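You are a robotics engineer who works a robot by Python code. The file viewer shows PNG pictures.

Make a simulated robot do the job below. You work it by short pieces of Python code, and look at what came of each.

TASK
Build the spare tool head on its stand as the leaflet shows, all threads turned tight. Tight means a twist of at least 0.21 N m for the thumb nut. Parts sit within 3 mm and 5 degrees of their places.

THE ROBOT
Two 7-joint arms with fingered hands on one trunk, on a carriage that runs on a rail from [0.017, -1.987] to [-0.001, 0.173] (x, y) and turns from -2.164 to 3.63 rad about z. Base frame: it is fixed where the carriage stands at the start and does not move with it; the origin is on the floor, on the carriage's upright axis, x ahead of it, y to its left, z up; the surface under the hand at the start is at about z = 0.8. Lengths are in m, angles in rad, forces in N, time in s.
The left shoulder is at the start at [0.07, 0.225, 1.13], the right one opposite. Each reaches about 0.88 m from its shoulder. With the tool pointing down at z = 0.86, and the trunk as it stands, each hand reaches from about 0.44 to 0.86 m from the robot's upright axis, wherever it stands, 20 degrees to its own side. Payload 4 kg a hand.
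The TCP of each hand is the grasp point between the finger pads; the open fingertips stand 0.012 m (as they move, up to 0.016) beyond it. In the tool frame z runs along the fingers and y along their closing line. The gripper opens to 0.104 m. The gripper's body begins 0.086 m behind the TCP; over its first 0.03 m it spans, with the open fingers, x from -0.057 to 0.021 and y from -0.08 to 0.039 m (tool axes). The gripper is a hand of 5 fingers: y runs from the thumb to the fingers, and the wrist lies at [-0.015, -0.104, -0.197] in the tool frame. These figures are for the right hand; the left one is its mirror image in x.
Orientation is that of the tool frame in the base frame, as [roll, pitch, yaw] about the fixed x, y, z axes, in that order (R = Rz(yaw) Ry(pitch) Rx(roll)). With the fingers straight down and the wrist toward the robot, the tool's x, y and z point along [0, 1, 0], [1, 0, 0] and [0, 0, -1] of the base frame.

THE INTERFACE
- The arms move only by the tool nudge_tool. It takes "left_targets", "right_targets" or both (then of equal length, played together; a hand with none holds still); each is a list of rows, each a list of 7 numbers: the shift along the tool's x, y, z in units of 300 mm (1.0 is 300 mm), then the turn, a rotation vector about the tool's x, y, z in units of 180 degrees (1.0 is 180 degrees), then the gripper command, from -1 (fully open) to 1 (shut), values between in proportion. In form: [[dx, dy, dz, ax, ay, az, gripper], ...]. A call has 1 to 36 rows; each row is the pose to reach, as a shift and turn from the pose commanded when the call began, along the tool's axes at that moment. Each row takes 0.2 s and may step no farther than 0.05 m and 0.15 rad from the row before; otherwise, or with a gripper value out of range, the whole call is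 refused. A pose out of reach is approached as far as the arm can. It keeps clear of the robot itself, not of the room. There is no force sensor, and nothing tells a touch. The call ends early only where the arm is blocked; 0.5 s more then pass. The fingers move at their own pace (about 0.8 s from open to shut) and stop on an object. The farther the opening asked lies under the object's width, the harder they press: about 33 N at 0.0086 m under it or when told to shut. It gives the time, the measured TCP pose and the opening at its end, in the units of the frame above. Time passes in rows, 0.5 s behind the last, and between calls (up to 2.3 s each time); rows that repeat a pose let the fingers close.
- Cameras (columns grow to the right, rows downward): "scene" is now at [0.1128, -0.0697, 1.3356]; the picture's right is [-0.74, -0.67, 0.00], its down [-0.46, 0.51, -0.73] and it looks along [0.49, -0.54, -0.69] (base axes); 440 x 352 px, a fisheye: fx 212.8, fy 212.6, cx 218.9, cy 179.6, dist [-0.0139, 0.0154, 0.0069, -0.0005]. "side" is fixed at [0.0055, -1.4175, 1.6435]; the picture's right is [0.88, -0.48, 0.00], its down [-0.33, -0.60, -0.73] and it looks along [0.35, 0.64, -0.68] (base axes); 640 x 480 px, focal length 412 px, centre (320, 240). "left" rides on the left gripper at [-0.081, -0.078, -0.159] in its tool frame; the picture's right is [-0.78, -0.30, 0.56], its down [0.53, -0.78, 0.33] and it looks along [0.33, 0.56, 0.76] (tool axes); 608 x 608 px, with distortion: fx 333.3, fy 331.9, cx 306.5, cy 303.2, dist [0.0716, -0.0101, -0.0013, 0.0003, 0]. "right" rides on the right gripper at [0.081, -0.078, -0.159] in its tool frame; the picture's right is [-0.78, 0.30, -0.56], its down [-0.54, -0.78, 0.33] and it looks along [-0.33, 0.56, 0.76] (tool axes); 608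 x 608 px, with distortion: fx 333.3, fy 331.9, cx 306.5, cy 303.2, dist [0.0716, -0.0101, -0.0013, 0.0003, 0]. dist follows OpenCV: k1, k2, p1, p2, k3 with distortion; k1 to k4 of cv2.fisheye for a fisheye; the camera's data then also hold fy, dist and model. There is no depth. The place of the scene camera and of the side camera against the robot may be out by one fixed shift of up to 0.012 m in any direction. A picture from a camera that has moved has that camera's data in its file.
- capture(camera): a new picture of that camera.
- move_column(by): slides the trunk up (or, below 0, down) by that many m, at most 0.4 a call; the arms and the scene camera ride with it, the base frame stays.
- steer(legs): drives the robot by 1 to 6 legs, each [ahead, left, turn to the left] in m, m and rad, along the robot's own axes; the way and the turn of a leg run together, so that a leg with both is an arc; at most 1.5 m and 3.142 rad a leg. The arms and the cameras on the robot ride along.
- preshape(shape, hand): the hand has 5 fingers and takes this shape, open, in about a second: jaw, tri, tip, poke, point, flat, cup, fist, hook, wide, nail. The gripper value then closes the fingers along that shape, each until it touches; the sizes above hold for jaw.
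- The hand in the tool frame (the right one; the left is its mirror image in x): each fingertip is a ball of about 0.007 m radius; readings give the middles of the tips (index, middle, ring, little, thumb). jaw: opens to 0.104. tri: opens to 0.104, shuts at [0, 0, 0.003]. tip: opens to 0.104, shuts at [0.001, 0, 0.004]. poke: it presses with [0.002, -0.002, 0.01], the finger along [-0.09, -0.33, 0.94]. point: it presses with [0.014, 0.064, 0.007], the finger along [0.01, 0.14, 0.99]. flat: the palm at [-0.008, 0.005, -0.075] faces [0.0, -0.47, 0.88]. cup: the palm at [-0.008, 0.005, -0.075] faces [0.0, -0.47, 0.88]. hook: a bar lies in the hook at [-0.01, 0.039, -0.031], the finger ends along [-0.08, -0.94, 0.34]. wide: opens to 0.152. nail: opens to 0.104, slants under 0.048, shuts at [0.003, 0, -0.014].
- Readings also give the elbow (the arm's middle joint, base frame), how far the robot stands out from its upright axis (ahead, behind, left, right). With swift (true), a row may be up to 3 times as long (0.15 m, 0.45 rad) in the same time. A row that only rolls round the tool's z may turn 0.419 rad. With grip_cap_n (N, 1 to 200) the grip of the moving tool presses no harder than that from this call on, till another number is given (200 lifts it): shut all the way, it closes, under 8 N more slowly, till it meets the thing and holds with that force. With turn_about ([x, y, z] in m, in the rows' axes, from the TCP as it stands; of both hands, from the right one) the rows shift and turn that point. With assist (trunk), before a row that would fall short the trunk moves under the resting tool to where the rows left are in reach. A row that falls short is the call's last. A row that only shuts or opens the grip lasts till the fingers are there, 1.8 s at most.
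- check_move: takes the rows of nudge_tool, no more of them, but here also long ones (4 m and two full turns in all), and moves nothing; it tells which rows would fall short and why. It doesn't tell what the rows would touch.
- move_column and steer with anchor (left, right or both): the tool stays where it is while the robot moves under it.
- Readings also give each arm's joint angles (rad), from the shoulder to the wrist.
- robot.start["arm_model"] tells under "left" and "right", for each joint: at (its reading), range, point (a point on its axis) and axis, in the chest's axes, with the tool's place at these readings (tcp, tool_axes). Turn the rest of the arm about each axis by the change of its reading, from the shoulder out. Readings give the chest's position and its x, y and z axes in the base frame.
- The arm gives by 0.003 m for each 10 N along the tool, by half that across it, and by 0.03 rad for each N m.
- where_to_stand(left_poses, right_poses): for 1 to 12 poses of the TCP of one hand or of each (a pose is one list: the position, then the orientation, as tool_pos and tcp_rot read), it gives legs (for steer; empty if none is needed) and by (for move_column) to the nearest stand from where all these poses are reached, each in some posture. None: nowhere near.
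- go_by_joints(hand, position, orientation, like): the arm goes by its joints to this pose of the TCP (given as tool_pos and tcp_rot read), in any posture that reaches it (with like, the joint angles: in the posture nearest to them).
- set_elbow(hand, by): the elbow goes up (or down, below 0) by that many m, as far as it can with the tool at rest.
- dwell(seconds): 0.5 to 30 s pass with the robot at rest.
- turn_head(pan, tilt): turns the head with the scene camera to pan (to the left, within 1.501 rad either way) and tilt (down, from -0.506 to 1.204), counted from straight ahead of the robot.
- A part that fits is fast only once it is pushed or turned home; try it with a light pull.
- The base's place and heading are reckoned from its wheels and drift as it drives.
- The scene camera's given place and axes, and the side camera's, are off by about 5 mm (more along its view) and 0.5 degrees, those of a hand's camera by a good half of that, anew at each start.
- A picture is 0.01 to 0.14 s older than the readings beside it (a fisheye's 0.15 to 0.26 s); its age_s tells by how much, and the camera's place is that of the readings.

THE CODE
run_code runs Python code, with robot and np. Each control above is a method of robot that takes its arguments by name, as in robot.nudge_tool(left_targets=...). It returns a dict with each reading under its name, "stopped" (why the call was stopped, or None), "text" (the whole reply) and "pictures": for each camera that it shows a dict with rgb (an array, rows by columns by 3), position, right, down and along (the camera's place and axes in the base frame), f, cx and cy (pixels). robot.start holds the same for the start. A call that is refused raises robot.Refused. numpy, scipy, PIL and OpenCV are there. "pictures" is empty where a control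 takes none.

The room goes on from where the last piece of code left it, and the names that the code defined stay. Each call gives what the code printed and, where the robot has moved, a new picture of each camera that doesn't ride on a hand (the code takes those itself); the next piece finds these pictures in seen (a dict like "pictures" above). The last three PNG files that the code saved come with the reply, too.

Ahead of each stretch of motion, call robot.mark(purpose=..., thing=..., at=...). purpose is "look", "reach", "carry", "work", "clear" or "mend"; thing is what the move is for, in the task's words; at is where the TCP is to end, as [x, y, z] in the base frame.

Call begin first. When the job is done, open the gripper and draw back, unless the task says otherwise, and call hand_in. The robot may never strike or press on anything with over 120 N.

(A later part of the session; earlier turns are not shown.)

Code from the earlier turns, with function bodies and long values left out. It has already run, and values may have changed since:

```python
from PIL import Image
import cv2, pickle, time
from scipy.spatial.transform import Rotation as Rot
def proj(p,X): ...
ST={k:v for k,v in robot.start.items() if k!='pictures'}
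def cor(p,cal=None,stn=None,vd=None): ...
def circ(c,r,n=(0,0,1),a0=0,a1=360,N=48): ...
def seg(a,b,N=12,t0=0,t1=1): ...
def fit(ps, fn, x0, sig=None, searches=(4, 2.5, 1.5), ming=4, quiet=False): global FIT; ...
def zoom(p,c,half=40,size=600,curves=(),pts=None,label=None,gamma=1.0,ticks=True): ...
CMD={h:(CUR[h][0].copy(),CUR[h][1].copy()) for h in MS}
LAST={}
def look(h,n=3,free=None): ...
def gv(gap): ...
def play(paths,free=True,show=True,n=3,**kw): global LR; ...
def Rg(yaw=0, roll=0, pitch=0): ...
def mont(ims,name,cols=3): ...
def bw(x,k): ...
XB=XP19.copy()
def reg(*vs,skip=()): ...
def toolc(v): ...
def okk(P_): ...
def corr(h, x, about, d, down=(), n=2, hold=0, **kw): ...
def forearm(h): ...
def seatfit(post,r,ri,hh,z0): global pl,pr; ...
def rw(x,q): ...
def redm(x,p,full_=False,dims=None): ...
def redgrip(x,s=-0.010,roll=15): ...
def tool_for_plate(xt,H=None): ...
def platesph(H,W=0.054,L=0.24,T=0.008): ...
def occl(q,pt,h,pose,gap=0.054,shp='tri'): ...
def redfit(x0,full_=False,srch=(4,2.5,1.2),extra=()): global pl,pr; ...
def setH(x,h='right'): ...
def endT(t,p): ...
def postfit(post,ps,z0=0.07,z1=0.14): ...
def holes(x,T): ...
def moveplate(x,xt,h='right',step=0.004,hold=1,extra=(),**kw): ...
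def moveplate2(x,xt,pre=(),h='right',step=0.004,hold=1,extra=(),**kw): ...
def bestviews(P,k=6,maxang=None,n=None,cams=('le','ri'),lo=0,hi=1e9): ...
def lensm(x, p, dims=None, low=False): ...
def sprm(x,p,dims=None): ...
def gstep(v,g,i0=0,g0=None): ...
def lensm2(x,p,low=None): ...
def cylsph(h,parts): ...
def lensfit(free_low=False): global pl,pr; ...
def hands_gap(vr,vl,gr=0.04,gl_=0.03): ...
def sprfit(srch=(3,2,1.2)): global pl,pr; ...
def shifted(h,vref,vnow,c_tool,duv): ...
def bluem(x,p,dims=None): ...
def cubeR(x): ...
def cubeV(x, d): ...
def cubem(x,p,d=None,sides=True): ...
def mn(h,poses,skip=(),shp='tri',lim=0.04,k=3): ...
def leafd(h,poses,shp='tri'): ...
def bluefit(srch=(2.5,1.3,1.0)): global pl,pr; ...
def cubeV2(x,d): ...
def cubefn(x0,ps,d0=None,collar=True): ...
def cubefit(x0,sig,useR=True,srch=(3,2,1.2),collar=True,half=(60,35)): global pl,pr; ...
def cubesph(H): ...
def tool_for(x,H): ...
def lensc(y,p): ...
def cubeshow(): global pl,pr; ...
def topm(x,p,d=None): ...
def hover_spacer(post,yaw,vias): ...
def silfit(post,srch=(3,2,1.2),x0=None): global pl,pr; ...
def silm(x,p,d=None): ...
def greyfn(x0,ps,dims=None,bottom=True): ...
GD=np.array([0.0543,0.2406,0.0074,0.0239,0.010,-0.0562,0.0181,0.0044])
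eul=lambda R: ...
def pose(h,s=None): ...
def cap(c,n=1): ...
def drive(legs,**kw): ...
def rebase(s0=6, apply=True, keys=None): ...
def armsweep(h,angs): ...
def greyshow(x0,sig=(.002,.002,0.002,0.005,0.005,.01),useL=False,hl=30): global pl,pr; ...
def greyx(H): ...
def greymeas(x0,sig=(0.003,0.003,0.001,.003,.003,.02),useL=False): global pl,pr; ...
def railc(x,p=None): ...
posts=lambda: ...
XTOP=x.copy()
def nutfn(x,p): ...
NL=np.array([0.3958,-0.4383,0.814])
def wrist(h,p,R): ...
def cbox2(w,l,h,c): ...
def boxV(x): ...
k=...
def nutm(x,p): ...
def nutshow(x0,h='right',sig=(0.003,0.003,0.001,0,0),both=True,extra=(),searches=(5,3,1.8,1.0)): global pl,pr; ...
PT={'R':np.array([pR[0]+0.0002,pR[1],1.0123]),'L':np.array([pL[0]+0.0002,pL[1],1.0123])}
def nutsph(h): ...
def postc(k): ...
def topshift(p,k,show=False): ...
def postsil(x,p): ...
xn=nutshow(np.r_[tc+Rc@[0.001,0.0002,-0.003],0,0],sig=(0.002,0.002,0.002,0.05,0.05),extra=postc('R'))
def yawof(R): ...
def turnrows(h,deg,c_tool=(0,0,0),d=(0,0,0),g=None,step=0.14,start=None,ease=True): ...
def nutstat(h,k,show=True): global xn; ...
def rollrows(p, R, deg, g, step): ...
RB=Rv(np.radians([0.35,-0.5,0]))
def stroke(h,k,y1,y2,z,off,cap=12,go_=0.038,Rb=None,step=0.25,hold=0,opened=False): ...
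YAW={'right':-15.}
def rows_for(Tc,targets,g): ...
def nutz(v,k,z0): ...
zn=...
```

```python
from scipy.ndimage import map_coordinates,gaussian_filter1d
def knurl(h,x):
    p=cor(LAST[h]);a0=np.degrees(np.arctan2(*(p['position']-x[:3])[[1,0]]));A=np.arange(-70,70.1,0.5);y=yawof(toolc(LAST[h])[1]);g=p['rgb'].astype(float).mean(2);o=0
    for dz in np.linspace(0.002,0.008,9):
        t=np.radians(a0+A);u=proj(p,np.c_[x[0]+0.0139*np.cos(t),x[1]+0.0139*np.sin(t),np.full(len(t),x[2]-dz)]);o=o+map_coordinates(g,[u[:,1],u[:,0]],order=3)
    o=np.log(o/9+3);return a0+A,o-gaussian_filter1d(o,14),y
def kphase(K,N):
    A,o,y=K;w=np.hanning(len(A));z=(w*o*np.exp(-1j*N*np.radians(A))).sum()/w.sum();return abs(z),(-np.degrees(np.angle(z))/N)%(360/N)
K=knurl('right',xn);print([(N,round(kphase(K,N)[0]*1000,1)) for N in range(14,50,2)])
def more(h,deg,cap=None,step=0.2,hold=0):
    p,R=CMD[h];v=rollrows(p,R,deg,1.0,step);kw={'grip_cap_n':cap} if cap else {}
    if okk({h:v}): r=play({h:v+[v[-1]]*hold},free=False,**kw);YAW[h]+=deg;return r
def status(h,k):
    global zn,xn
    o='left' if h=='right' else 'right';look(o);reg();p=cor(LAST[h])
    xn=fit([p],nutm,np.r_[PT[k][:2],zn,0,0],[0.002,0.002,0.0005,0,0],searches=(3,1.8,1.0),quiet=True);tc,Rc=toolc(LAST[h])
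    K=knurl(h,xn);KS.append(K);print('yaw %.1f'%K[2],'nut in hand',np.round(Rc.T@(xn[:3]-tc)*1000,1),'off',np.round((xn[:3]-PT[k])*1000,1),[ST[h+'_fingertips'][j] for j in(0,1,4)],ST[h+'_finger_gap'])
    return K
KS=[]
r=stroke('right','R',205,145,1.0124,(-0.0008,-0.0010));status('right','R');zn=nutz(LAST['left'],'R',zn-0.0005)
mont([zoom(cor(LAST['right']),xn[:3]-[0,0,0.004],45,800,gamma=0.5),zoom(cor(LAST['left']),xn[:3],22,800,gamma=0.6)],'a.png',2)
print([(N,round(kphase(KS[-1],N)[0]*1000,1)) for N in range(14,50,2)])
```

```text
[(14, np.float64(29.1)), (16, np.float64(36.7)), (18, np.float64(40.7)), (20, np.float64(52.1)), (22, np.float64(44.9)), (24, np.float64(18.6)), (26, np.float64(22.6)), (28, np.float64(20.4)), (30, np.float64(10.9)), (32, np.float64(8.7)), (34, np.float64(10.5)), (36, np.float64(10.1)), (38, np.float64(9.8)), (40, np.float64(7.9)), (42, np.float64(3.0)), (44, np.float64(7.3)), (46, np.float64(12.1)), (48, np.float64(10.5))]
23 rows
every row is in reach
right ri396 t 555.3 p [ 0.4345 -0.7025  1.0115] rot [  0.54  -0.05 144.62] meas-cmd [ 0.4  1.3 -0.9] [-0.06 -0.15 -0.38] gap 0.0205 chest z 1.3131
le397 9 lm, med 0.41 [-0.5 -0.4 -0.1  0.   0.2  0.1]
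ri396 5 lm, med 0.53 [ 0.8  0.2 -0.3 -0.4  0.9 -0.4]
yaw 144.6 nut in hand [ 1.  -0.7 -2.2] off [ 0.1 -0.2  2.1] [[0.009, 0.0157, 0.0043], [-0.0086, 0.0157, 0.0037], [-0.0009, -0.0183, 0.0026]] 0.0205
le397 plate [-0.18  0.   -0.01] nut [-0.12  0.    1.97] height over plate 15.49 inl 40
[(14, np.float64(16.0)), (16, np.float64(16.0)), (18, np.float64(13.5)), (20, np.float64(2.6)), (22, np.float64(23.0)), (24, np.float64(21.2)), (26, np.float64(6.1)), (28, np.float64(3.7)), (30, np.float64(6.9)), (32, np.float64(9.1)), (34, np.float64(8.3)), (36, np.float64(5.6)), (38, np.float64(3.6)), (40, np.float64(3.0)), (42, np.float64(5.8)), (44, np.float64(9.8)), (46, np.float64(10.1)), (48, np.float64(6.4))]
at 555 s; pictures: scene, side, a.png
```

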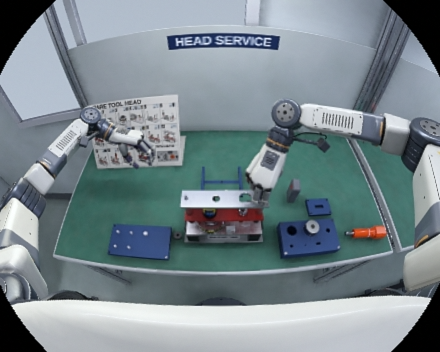

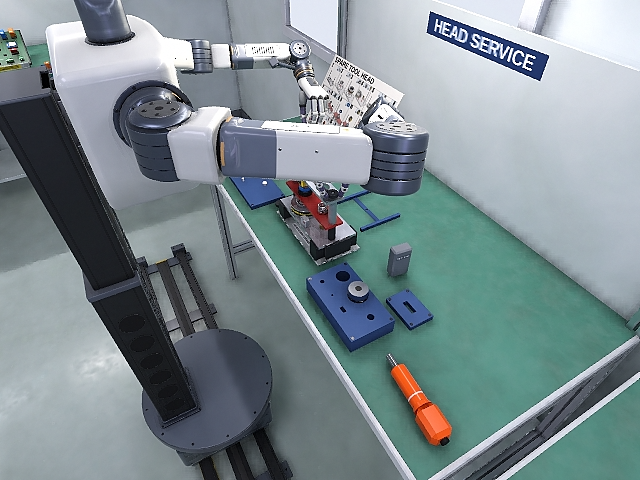

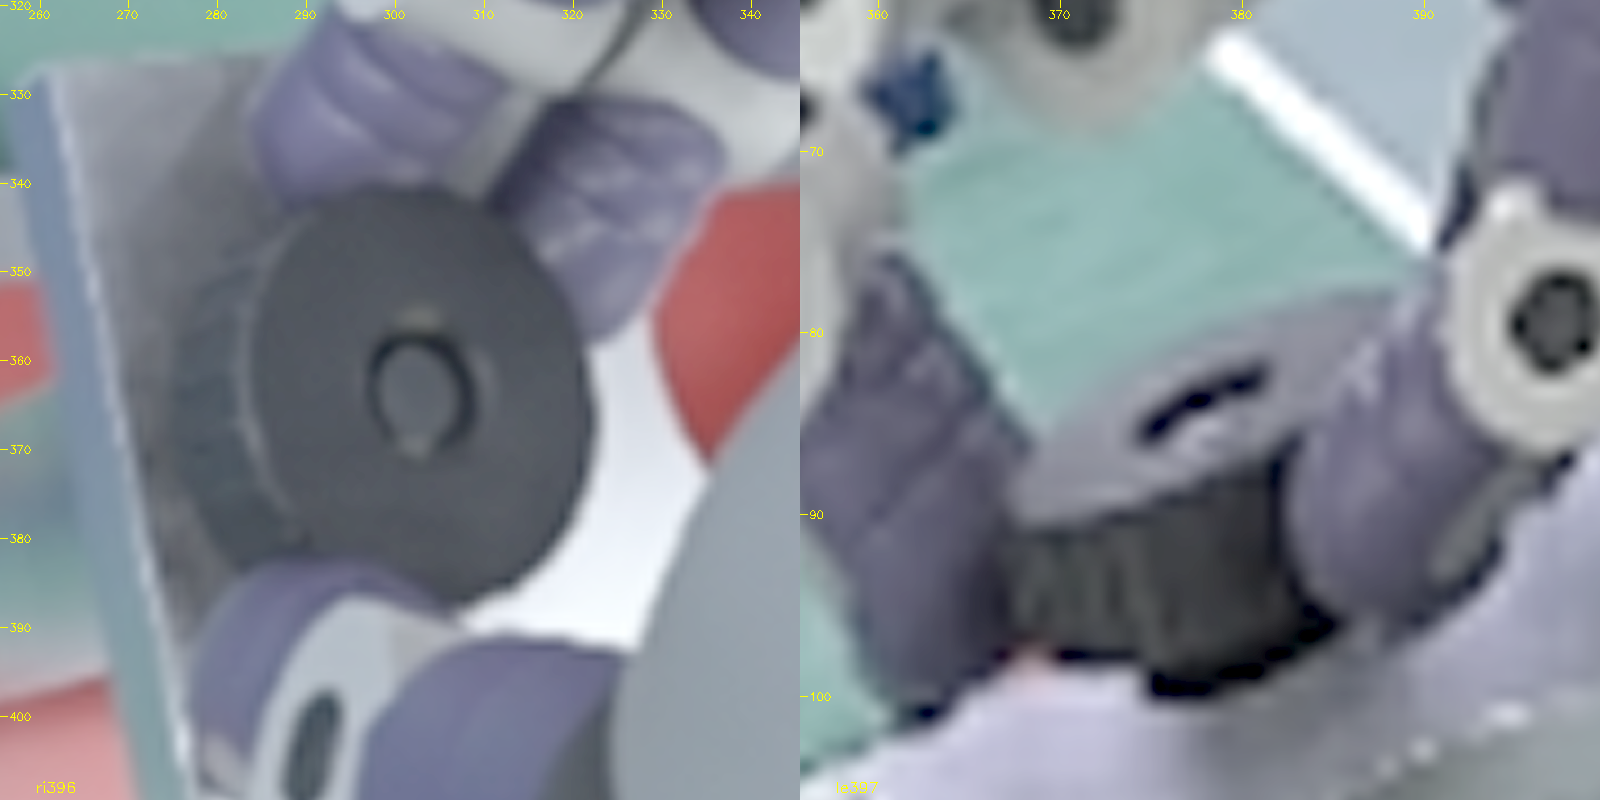

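```python
r=more('right',-120,step=0.22);status('right','R');zn=nutz(LAST['left'],'R',zn-0.0003)
mont([zoom(cor(LAST['right']),xn[:3]-[0,0,0.004],45,800,gamma=0.5),zoom(cor(LAST['left']),xn[:3],22,800,gamma=0.6)],'a.png',2)
```

```text
every row is in reach
right ri398 t 558.0 p [ 0.4359 -0.7039  1.0121] rot [-0.26 -0.22 24.93] meas-cmd [ 1.8 -0.1 -0.3] [ 0.21 -0.81 -0.07] gap 0.0186 chest z 1.3139
le399 10 lm, med 0.39 [-0.4 -0.4  0.  -0.   0.3 -0. ]
ri398 8 lm, med 0.21 [-0.5 -0.1 -0.5 -0.2 -0.7  0.1]
yaw 24.9 nut in hand [ 1.  -0.6 -2. ] off [-0.7  0.   1.9] [[0.009, 0.0157, 0.0043], [-0.0081, 0.0168, 0.0036], [-0.0016, -0.0196, 0.0031]] 0.0186
le399 plate [ 0.17  0.   -0.29] nut [0.12 0.   1.61] height over plate 15.41 inl 32
at 558 s; pictures: scene, side, a.png
```

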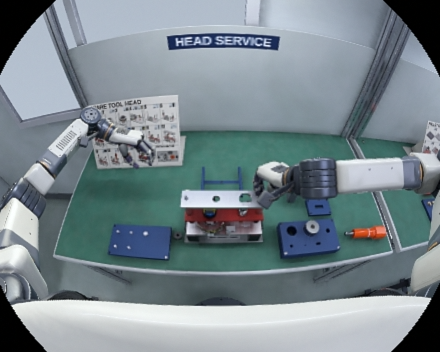

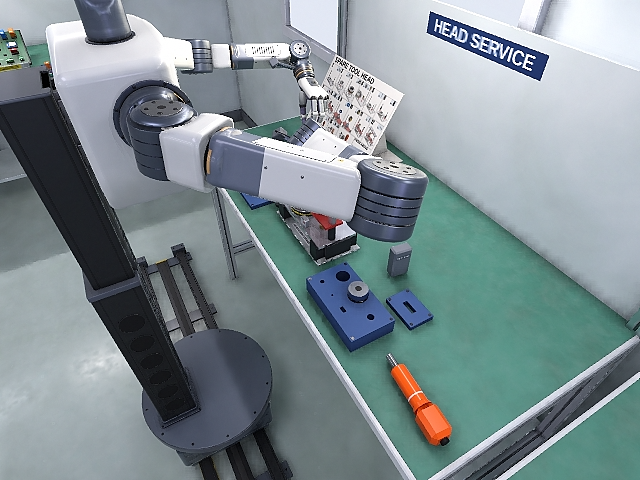

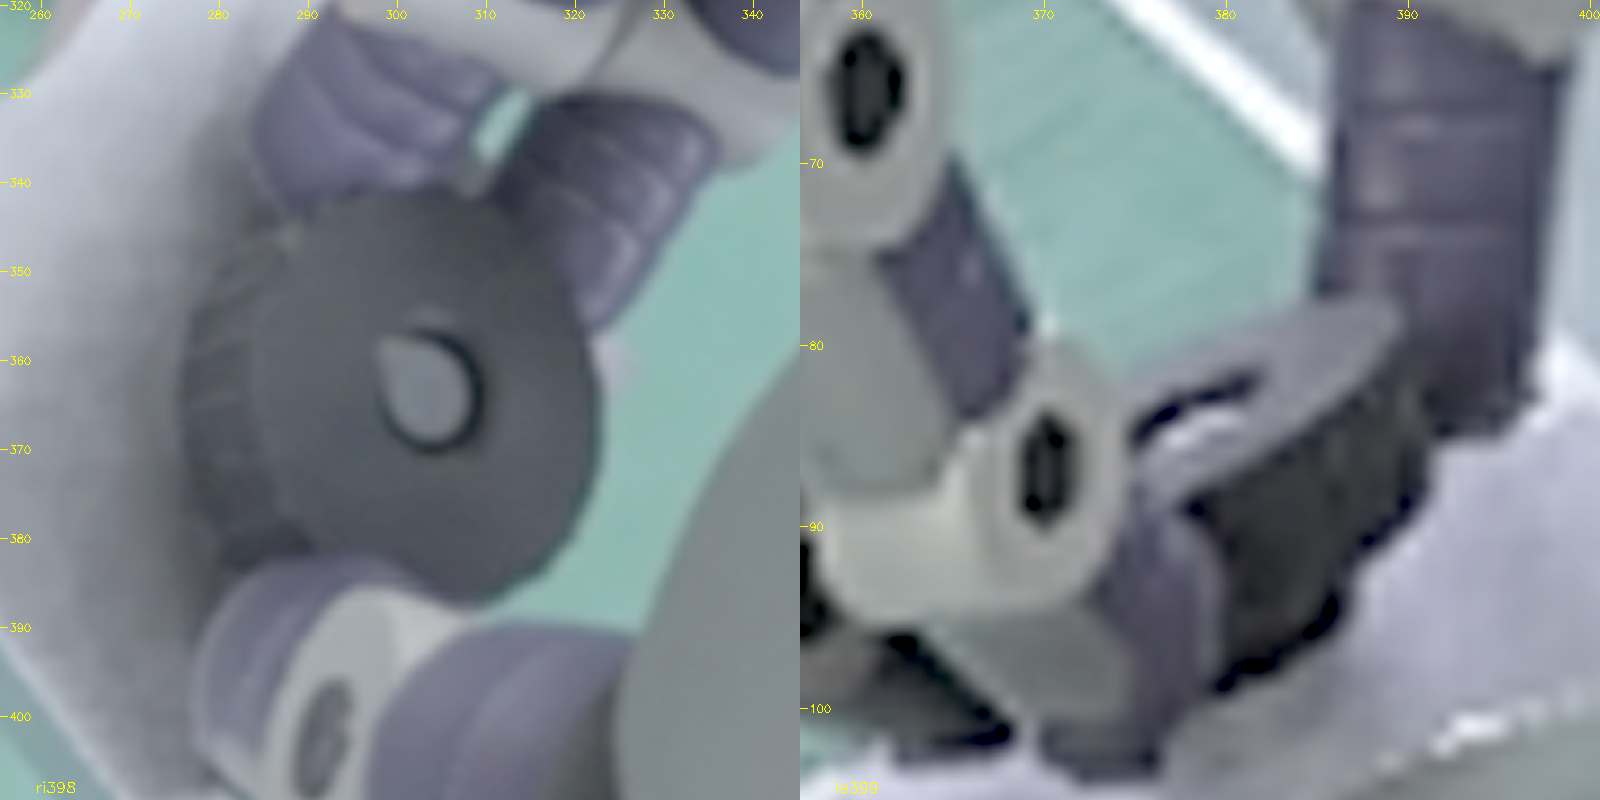

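```python
r=more('right',-50,step=0.2);status('right','R');zn=nutz(LAST['left'],'R',zn-0.0003)
mont([zoom(cor(v),np.array([300,362.]),45,600,gamma=0.5) for v in('ri393','ri398',LAST['right'])]+[zoom(cor(v),xn[:3]-[0,0,0.005],20,600,gamma=0.6) for v in('le395','le399',LAST['left'])],'a.png',3)
```

```text
every row is in reach
right ri400 t 559.6 p [ 0.4341 -0.703   1.0128] rot [ -0.16  -0.19 -24.89] meas-cmd [-0.   0.8  0.4] [ 0.12 -0.6   0.11] gap 0.0204 chest z 1.3129
le401 10 lm, med 0.45 [ 0.2 -0.2  0.   0.2  0.8  0.5]
ri400 7 lm, med 0.14 [-0.3 -0.   0.2  0.7 -0.2 -0.1]
yaw -24.9 nut in hand [ 0.7  0.1 -1.8] off [-0.2  0.6  1.9] [[0.009, 0.0157, 0.0043], [-0.0081, 0.0168, 0.0036], [0.0, -0.0193, 0.0033]] 0.0204
le401 plate [ 0.65  0.   -0.3 ] nut [0.18 0.   1.43] height over plate 15.23 inl 36
at 560 s; pictures: scene, side, a.png
```

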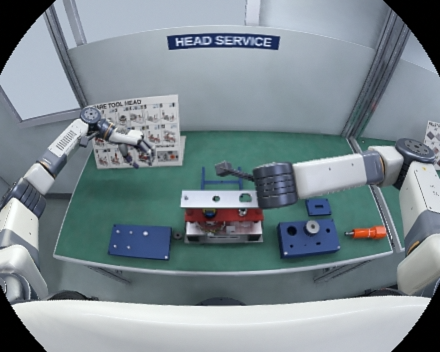

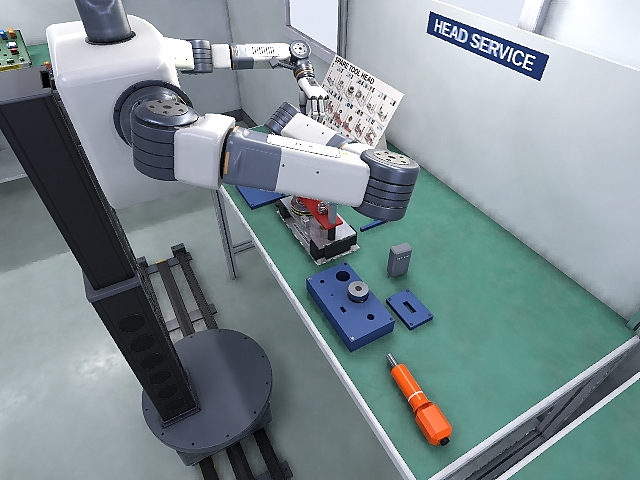

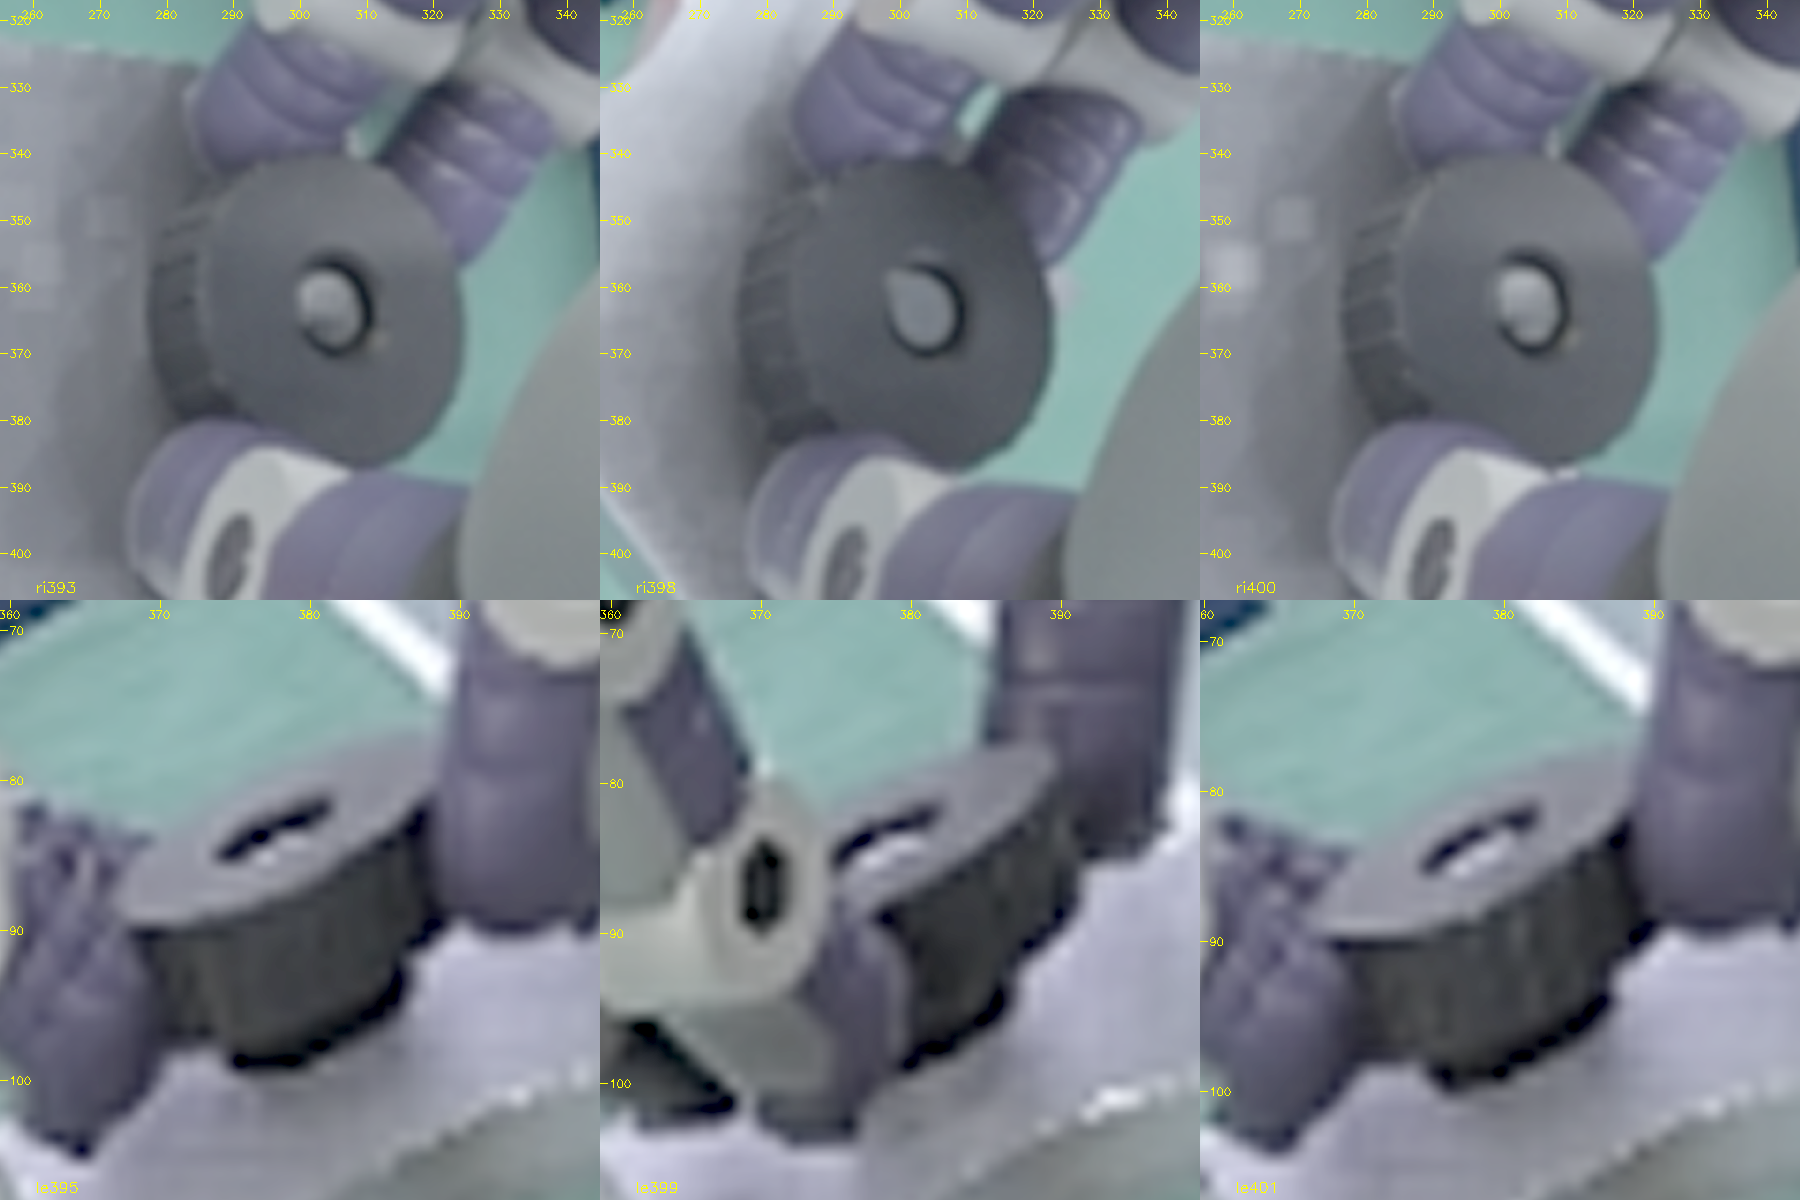

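```python
def unwrap_side(v,x,half=75,k=6):
    p=cor(v);a0=np.degrees(np.arctan2(*(p['position']-x[:3])[[1,0]]));A=a0+np.arange(-half,half,1/k);Z=np.arange(-0.002,0.012,0.0001)
    t=np.radians(A);P=np.stack([np.broadcast_to(x[0]+0.0139*np.cos(t),(len(Z),len(A))),np.broadcast_to(x[1]+0.0139*np.sin(t),(len(Z),len(A))),np.broadcast_to((x[2]-Z)[:,None],(len(Z),len(A)))],-1)
    u=proj(p,P.reshape(-1,3));g=p['rgb'].astype(float).mean(2);im=map_coordinates(g,[u[:,1],u[:,0]],order=3).reshape(len(Z),len(A));return A,im
def sideprof(v,x,half=50):
    A,im=unwrap_side(v,x,half,2);o=np.log(im[40:100].mean(0).clip(1)+2);return A,o-gaussian_filter1d(o,12)
def kph(v,x,N,half=50):
    A,o=sideprof(v,x,half);w=np.hanning(len(A));z=(w*o*np.exp(-1j*N*np.radians(A))).sum()/w.sum();return round(abs(z)*1000,1),round(float((-np.degrees(np.angle(z))/N)%(360/N)),1)
# the number of knurls, from the close pictures of the left nut on the table
for v in('le268','le272','le286'): print(v,[(N,kph(v,np.r_[NL,0,0],N,60)[0]) for N in range(16,30)])
def nutfit(v,k,z): return fit([cor(v)],nutm,np.r_[PT[k][:2],z,0,0],[0.002,0.002,0.0004,0,0],searches=(3,1.8,1.0),quiet=True)
rows=[]
for v in('ri393','ri396','ri398','ri400','le395','le397','le399','le401'):
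    xx=nutfit(v,'R',1.0145);A,im=unwrap_side(v,xx);im=np.clip((im-np.percentile(im[40:100,200:700],2))/(np.ptp(im[40:100,250:650])+1e-6)*200+20,0,255).astype(np.uint8);im=cv2.cvtColor(im,cv2.COLOR_GRAY2RGB)
    for a in np.arange(np.ceil(A[0]/10)*10,A[-1],10): i=int((a-A[0])*6);cv2.line(im,(i,0),(i,8),(255,255,0));cv2.putText(im,'%d'%a,(i-12,20),0,0.4,(255,255,0))
    cv2.putText(im,v,(5,130),0,0.5,(255,0,255));rows.append(im)
Image.fromarray(np.hstack([np.vstack(rows[:4]),np.vstack(rows[4:])])).save('a.png')
```

```text
le268 [(16, np.float64(2.0)), (17, np.float64(6.6)), (18, np.float64(12.0)), (19, np.float64(15.8)), (20, np.float64(15.6)), (21, np.float64(10.5)), (22, np.float64(7.6)), (23, np.float64(17.8)), (24, np.float64(28.9)), (25, np.float64(35.8)), (26, np.float64(37.0)), (27, np.float64(33.3)), (28, np.float64(26.8)), (29, np.float64(19.9))]
le272 [(16, np.float64(13.2)), (17, np.float64(10.2)), (18, np.float64(6.5)), (19, np.float64(6.7)), (20, np.float64(9.0)), (21, np.float64(8.2)), (22, np.float64(3.5)), (23, np.float64(8.1)), (24, np.float64(18.4)), (25, np.float64(26.7)), (26, np.float64(30.6)), (27, np.float64(29.5)), (28, np.float64(24.7)), (29, np.float64(18.2))]
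le286 [(16, np.float64(7.4)), (17, np.float64(3.7)), (18, np.float64(4.3)), (19, np.float64(14.4)), (20, np.float64(23.5)), (21, np.float64(28.2)), (22, np.float64(27.2)), (23, np.float64(21.2)), (24, np.float64(13.0)), (25, np.float64(7.3)), (26, np.float64(8.1)), (27, np.float64(10.2)), (28, np.float64(11.1)), (29, np.float64(11.2))]
at 560 s; pictures: a.png
```

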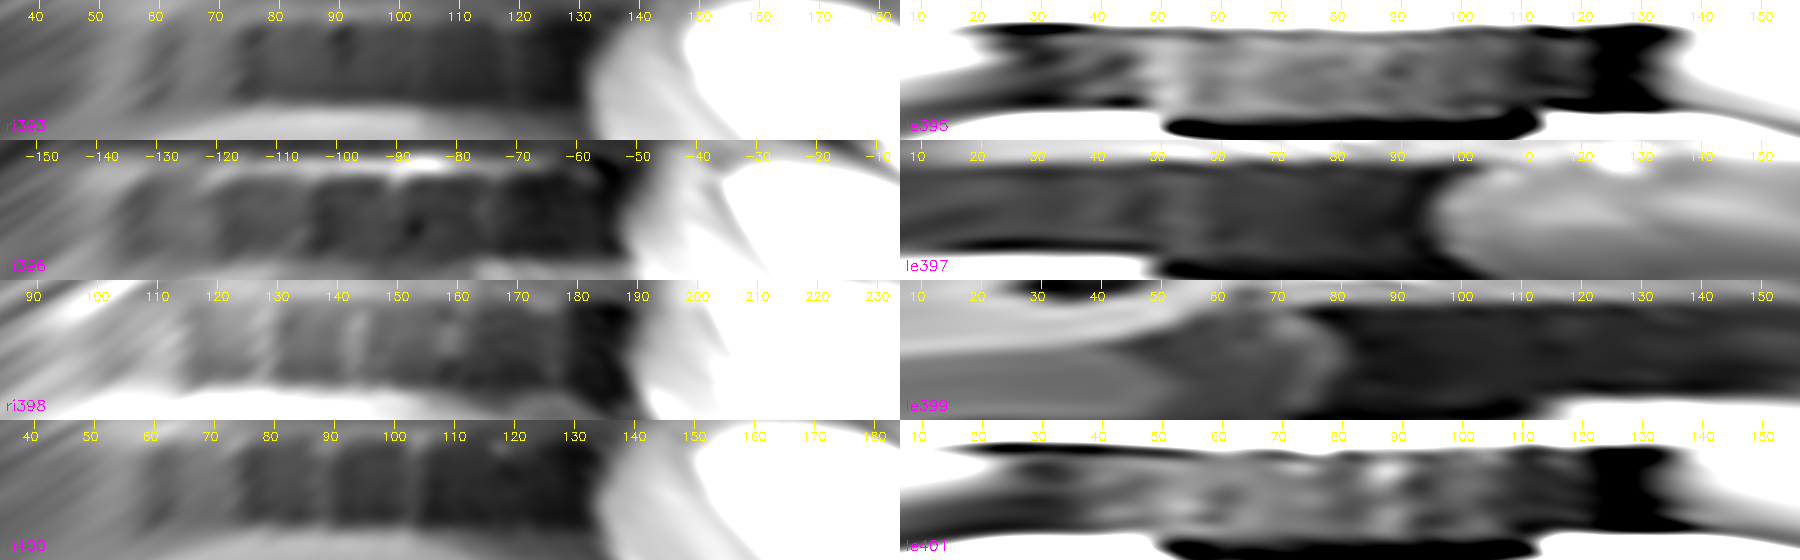

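```python
def kline(v,k,z):
    xx=nutfit(v,k,z);A,im=unwrap_side(v,xx,40,4);o=np.log(im[40:100].mean(0).clip(1)+2);o=gaussian_filter1d(o,3)-gaussian_filter1d(o,14);w=np.hanning(len(A))**0.5;m=A<A[-1]-18 if v[0]=='r' else A>A[0]+18
    B=np.arange(0,15,0.25);sc=[(w*m*o*np.exp(-0.5*((((A-b+7.5)%15)-7.5)/1.3)**2)).sum() for b in B];return float(B[np.argmax(sc)]),round(float(np.max(sc)-np.median(sc)),2)
def kshow(vs,k,z):
    rows=[]
    for v in vs:
        xx=nutfit(v,k,z);A,im=unwrap_side(v,xx);im=np.clip((im-np.percentile(im[40:100,250:650],2))/(np.ptp(im[40:100,280:620])+1e-6)*200+20,0,255).astype(np.uint8);im=cv2.cvtColor(im,cv2.COLOR_GRAY2RGB)
        for a in np.arange(np.ceil(A[0]/15)*15,A[-1],15): i=int((a-A[0])*6);cv2.line(im,(i,0),(i,10),(255,255,0));cv2.putText(im,'%d'%a,(i-12,22),0,0.4,(255,255,0))
        cv2.putText(im,'%s yaw %.1f phase %s'%(v,yawof(toolc(v)[1]),kline(v,k,z)),(5,133),0,0.45,(255,0,255));rows.append(im)
    Image.fromarray(np.vstack(rows)).save('a.png')
print([kline(v,'R',1.0142) for v in('ri396','ri398','ri400')])
vs=['ri400']
for i in range(2):
    p,R=CMD['right'];v=([(p,R,1.0)] if i==0 else [])+rollrows(p,R,-10,1.0,0.1)[1:]
    if not okk({'right':v}): break
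    play({'right':v},free=False,grip_cap_n=30);YAW['right']-=10;status('right','R');vs.append(LAST['right']);print(kline(LAST['right'],'R',1.0142));nutz(LAST['left'],'R',1.014)
kshow(vs,'R',1.0142)
```

```text
[(14.5, 1.28), (8.5, 1.37), (12.75, 1.9)]
every row is in reach
right ri402 t 560.7 p [ 0.4347 -0.7015  1.0116] rot [  0.05  -0.08 -34.82] meas-cmd [ 0.6  2.3 -0.8] [ 0.35 -0.6   0.18] gap 0.0169 chest z 1.3127
le403 11 lm, med 0.52 [ 0.2 -0.3 -0.   0.1  0.8  0.5]
ri402 5 lm, med 0.15 [ 0.8 -0.2  0.1  0.2  1.4 -0.4]
yaw -34.8 nut in hand [ 0.5 -0.2 -1.8] off [-0.1  0.8  1.7] [[0.0082, 0.0163, 0.0048], [-0.0056, 0.017, 0.0047], [-0.0016, -0.0184, 0.0036]] 0.0169
(7.25, 2.37)
le403 plate [ 0.62  0.   -0.44] nut [-0.13  0.    1.24] height over plate 15.19 inl 34
every row is in reach
right ri404 t 561.5 p [ 0.4351 -0.7022  1.0111] rot [ -0.28  -0.37 -44.41] meas-cmd [ 1.   1.6 -1.3] [-0.11 -0.57  0.59] gap 0.0176 chest z 1.3156
le405 9 lm, med 0.43 [ 0.  -0.2 -0.   0.2  0.6  0.3]
ri404 3 lm, med 0.20 [ 0.4  0.1 -0.2  0.   0.2 -0.1]
yaw -44.4 nut in hand [-0.1  0.1 -2.4] off [-0.2  0.3  1.6] [[0.0082, 0.0163, 0.0048], [-0.0115, 0.0158, 0.0021], [-0.0012, -0.0177, 0.0019]] 0.0176
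(13.25, 2.39)
le405 plate [ 0.65  0.   -0.38] nut [0.31 0.   1.41] height over plate 15.29 inl 35
at 562 s; pictures: scene, side, a.png
```

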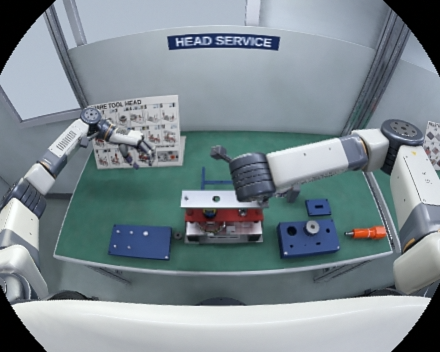

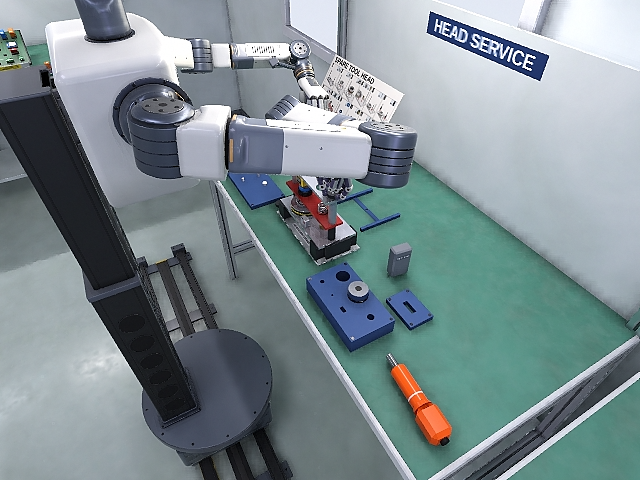

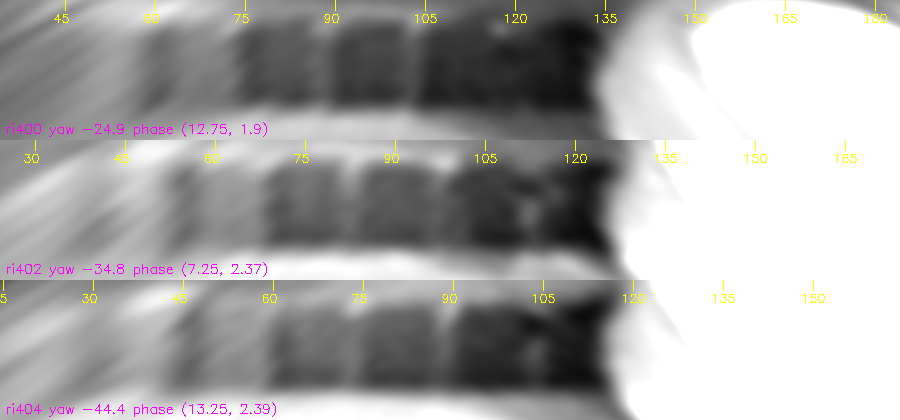

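```python
print(ST['right_joint angles']);vprev=LAST['right']
def regrip(h,k,y1,z,off,cap,Rb=None,go_=0.038):
    p,R=CMD[h];g=gv(go_);y0=YAW[h];Rb=RB if Rb is None else Rb;pn=np.r_[PT[k][:2]+np.asarray(off),z];Rn=Rb.T@Rg(y0)
    v=[(p,R,g),(pn,Rn,g)]+rollrows(pn,Rn,y1-y0,g,0.36);R1=v[-1][1];v+=[(pn,R1,g),(pn,R1,1.0)]
    if okk({h:v}): r=play({h:v},free=False,grip_cap_n=cap);YAW[h]=y1;return r
regrip('right','R',35,1.0126,(-0.0006,-0.0010),30);status('right','R');vs=[vprev,LAST['right']];print(kline(LAST['right'],'R',1.0142))
for i in range(2):
    p,R=CMD['right'];v=rollrows(p,R,-12,1.0,0.11)[1:]
    play({'right':v},free=False);YAW['right']-=12;status('right','R');vs.append(LAST['right']);print(kline(LAST['right'],'R',1.0142))
kshow(vs,'R',1.0142)
mont([zoom(cor(v),np.array([300,362.]),60,480,gamma=0.5) for v in vs],'b.png',4)
```

```text
[1.438, 0.461, -1.815, 2.162, 0.913, -1.92, 2.477]
every row is in reach
right ri406 t 565.8 p [ 0.4365 -0.7036  1.0133] rot [-0.17  0.12 34.87] meas-cmd [2.2 0.2 0.7] [ 0.14 -0.5  -0.13] gap 0.0183 chest z 1.3161
le407 8 lm, med 0.53 [-0.4 -0.8  0.5  1.1 -1.  -0.4]
ri406 9 lm, med 0.24 [-1.  -0.1 -0.2  0.6 -1.   0.6]
yaw 34.9 nut in hand [ 0.6 -0.9 -1.1] off [-0.3 -0.1  1.6] [[0.0089, 0.0151, 0.0039], [-0.0092, 0.0149, 0.0033], [0.0002, -0.0191, 0.0025]] 0.0183
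(0.75, 1.27)
right ri408 t 566.7 p [ 0.4362 -0.703   1.0132] rot [ 0.1  -0.07 23.28] meas-cmd [1.9 0.8 0.6] [ 0.47 -0.52  0.28] gap 0.0154 chest z 1.3161
le409 7 lm, med 0.49 [-0.4 -0.8  0.4  1.4 -0.8 -0.4]
ri408 8 lm, med 0.21 [-0.7  0.2 -0.1  0.3 -0.  -0.4]
yaw 23.3 nut in hand [ 0.3 -1.4 -1.2] off [-0.6 -0.2  1.7] [[0.0086, 0.0143, 0.0037], [-0.0058, 0.0157, 0.0041], [-0.0032, -0.0191, 0.002]] 0.0154
(14.75, 0.54)
right ri410 t 567.7 p [ 0.4358 -0.7037  1.0118] rot [-0.25 -0.28 11.06] meas-cmd [ 1.5  0.1 -0.8] [ 0.16 -0.82  0.07] gap 0.0155 chest z 1.3164
le411 10 lm, med 0.45 [-0.9 -0.3  0.5 -0.4 -0.7  0.3]
ri410 8 lm, med 0.32 [ 1.1  0.4  0.2 -0.4  1.3 -0.5]
yaw 11.0 nut in hand [ 3.5 -1.3 -1.7] off [-0.6  1.   1.6] [[0.0107, 0.0148, 0.0035], [-0.0084, 0.0153, 0.0037], [-0.0043, -0.0179, 0.0025]] 0.0155
(0.25, 0.87)
at 568 s; pictures: scene, side, a.png, b.png
```

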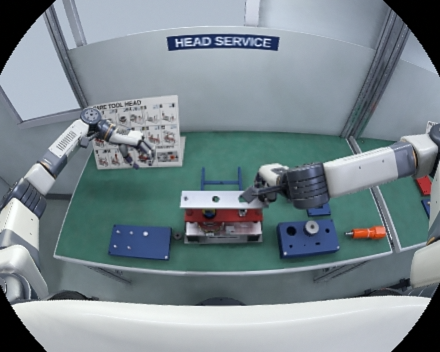

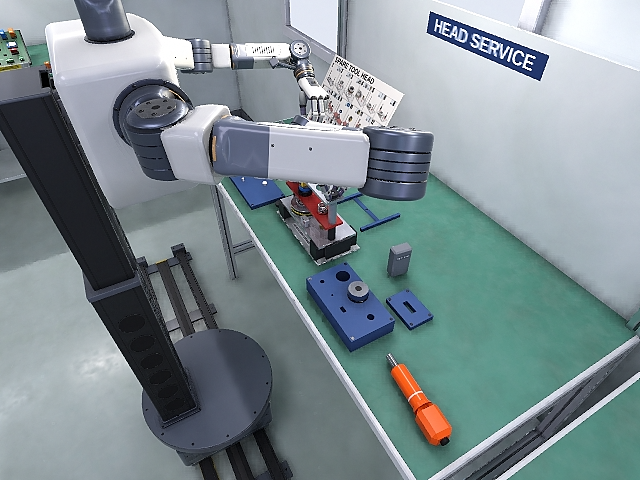

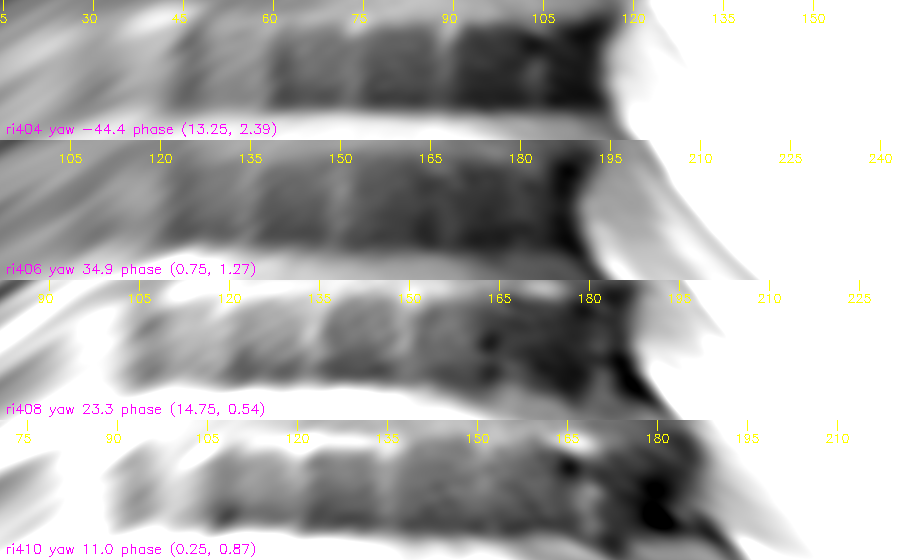

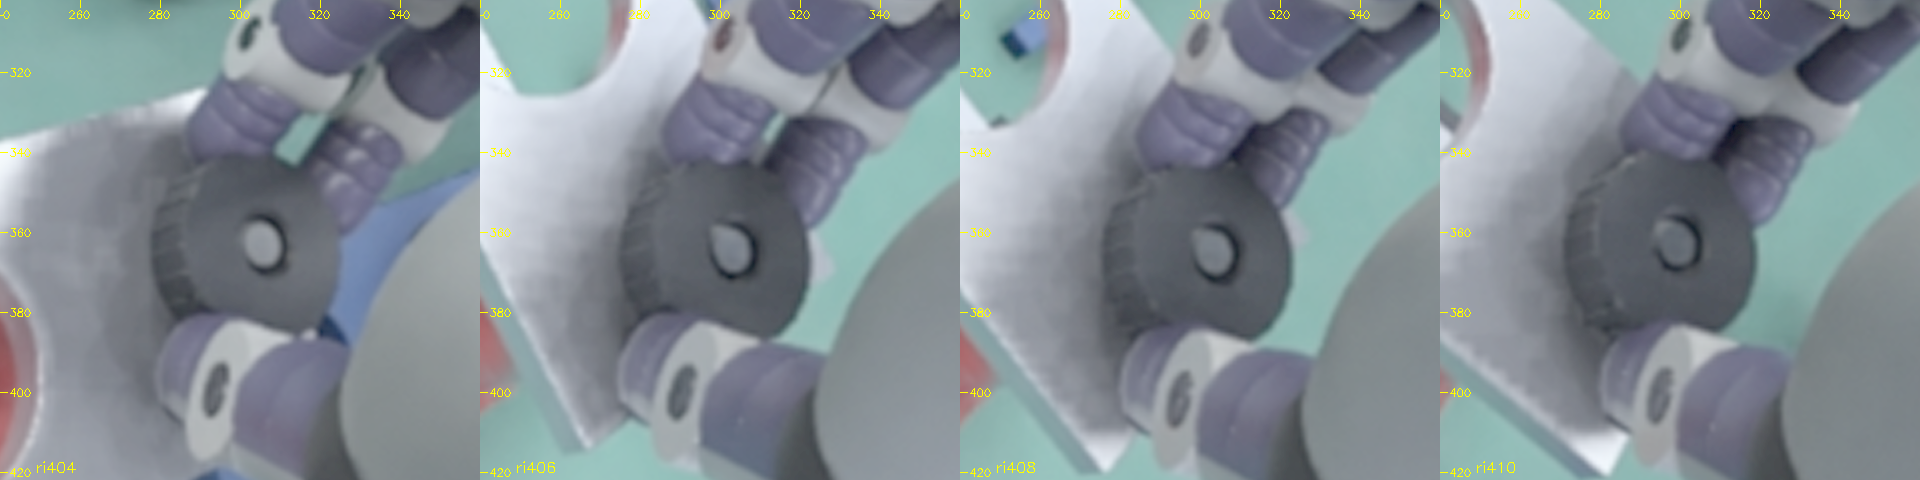

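```python
vs=[LAST['right']]
for i in range(2):
    p,R=CMD['right'];v=rollrows(p,R,-12,1.0,0.11)[1:]
    play({'right':v},free=False,grip_cap_n=40);YAW['right']-=12;status('right','R');vs.append(LAST['right']);print(kline(LAST['right'],'R',1.0142))
kshow(vs,'R',1.0142)
mont([zoom(cor(v),np.array([300,362.]),60,600,gamma=0.5) for v in vs],'b.png',3)
print(ST['right_joint angles'])
```

```text
right ri412 t 568.7 p [ 0.4365 -0.7091  1.0127] rot [-0.48 -0.36 -1.18] meas-cmd [ 2.2 -5.3  0.1] [-0.14 -0.85 -0.17] gap 0.0162 chest z 1.3164
le413 9 lm, med 0.48 [-1.1  0.   0.6 -0.6 -0.8  0.1]
ri412 8 lm, med 0.61 [-0.7  0.1  0.1  0.3 -1.4  0.2]
yaw -1.1 nut in hand [ 5.9 -1.7 -1.9] off [-0.3  0.4  1.6] [[0.0024, 0.0162, 0.004], [-0.0086, 0.0106, 0.0009], [-0.0025, -0.0171, 0.0021]] 0.0162
(14.75, 0.74)
right ri414 t 569.7 p [ 0.4408 -0.7102  1.0145] rot [ -0.86  -0.43 -13.65] meas-cmd [ 6.5 -6.4  1.9] [-0.59 -0.73 -0.65] gap 0.003 chest z 1.3176
le415 5 lm, med 0.32 [-0.5 -0.1  0.5 -0.  -0.9  0.1]
ri414 6 lm, med 0.31 [-0.3  0.7 -0.5 -1.4 -0.6  0.5]
yaw -13.7 nut in hand [ 5.9 -7.8  0.3] off [-1.4  0.6  1.6] [[0.0068, -0.0016, -0.001], [-0.0106, -0.009, -0.0066], [0.0035, 0.0222, -0.0146]] 0.003
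(7.0, 0.5)
[1.557, 0.623, -1.962, 2.306, 0.695, -1.583, 2.044]
at 570 s; pictures: scene, side, a.png, b.png
```

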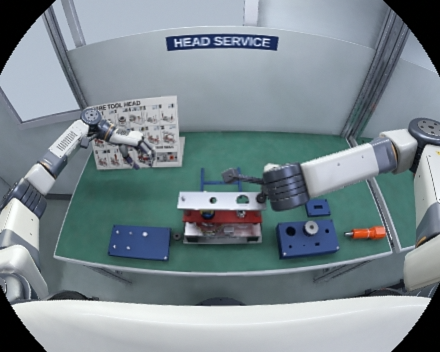

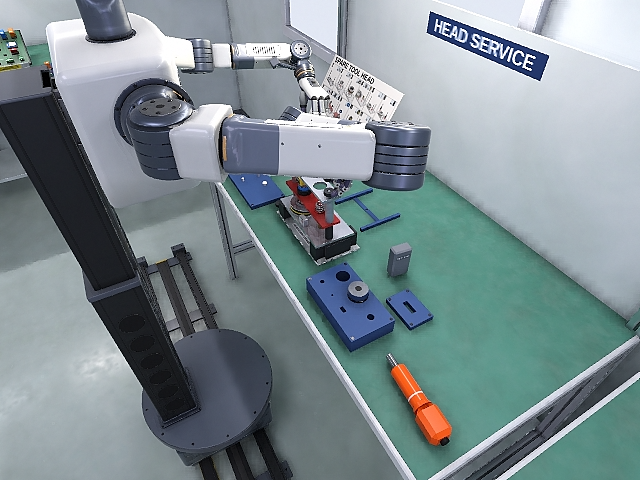

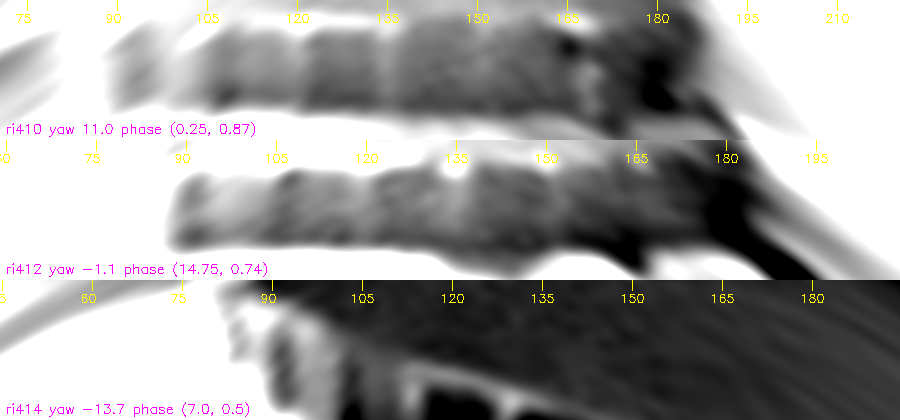

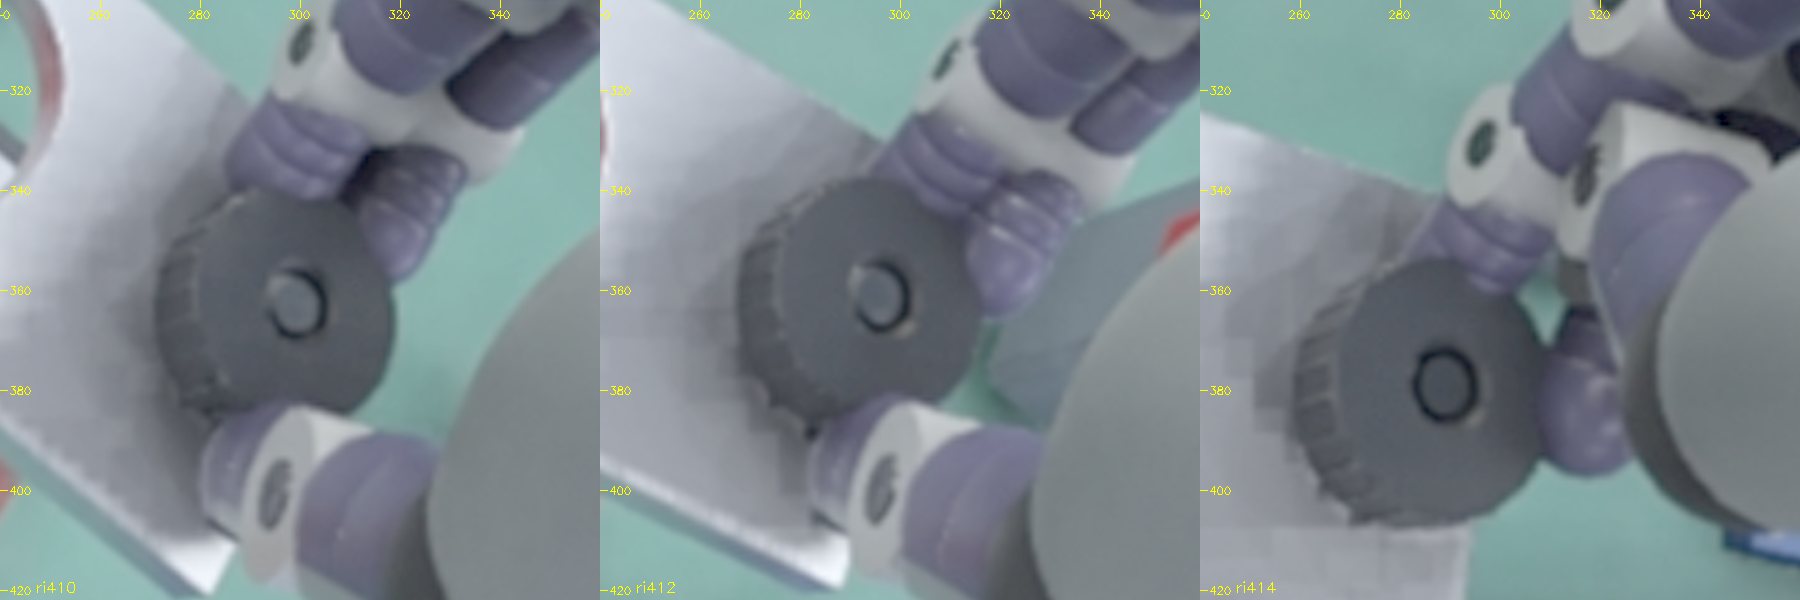

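```python
look('left');look('right');pl,pr=reg()
s=robot.capture(camera='side')['pictures']['side'];sc=robot.capture(camera='scene')['pictures']['scene']
base=lambda:[seg(np.r_[bw(XB,k)] if False else a,b) for a,b in []]
crv=greyfn(XTOP,[pl],GD,False)(XTOP,pl)
mont([zoom(pl,np.array([410,200.]),170,950,crv),zoom(pr,np.array([250,400.]),250,950,greyfn(XTOP,[pr],GD,False)(XTOP,pr))],'a.png',2)
mont([zoom(cor('le411'),np.array([410,200.]),170,950),zoom(pl,np.array([410,200.]),170,950)],'b.png',2)
Image.fromarray(np.hstack([cv2.resize(s['rgb'][150:290,250:390],(900,900),interpolation=cv2.INTER_CUBIC),cv2.resize(sc['rgb'][150:270,165:285],(900,900),interpolation=cv2.INTER_CUBIC)])).save('c.png')
```

```text
le416 5 lm, med 0.33 [-0.5 -0.1  0.5 -0.  -0.9  0.1]
ri417 6 lm, med 0.28 [-0.3  0.7 -0.5 -1.5 -0.6  0.5]
at 570 s; pictures: a.png, b.png, c.png
```

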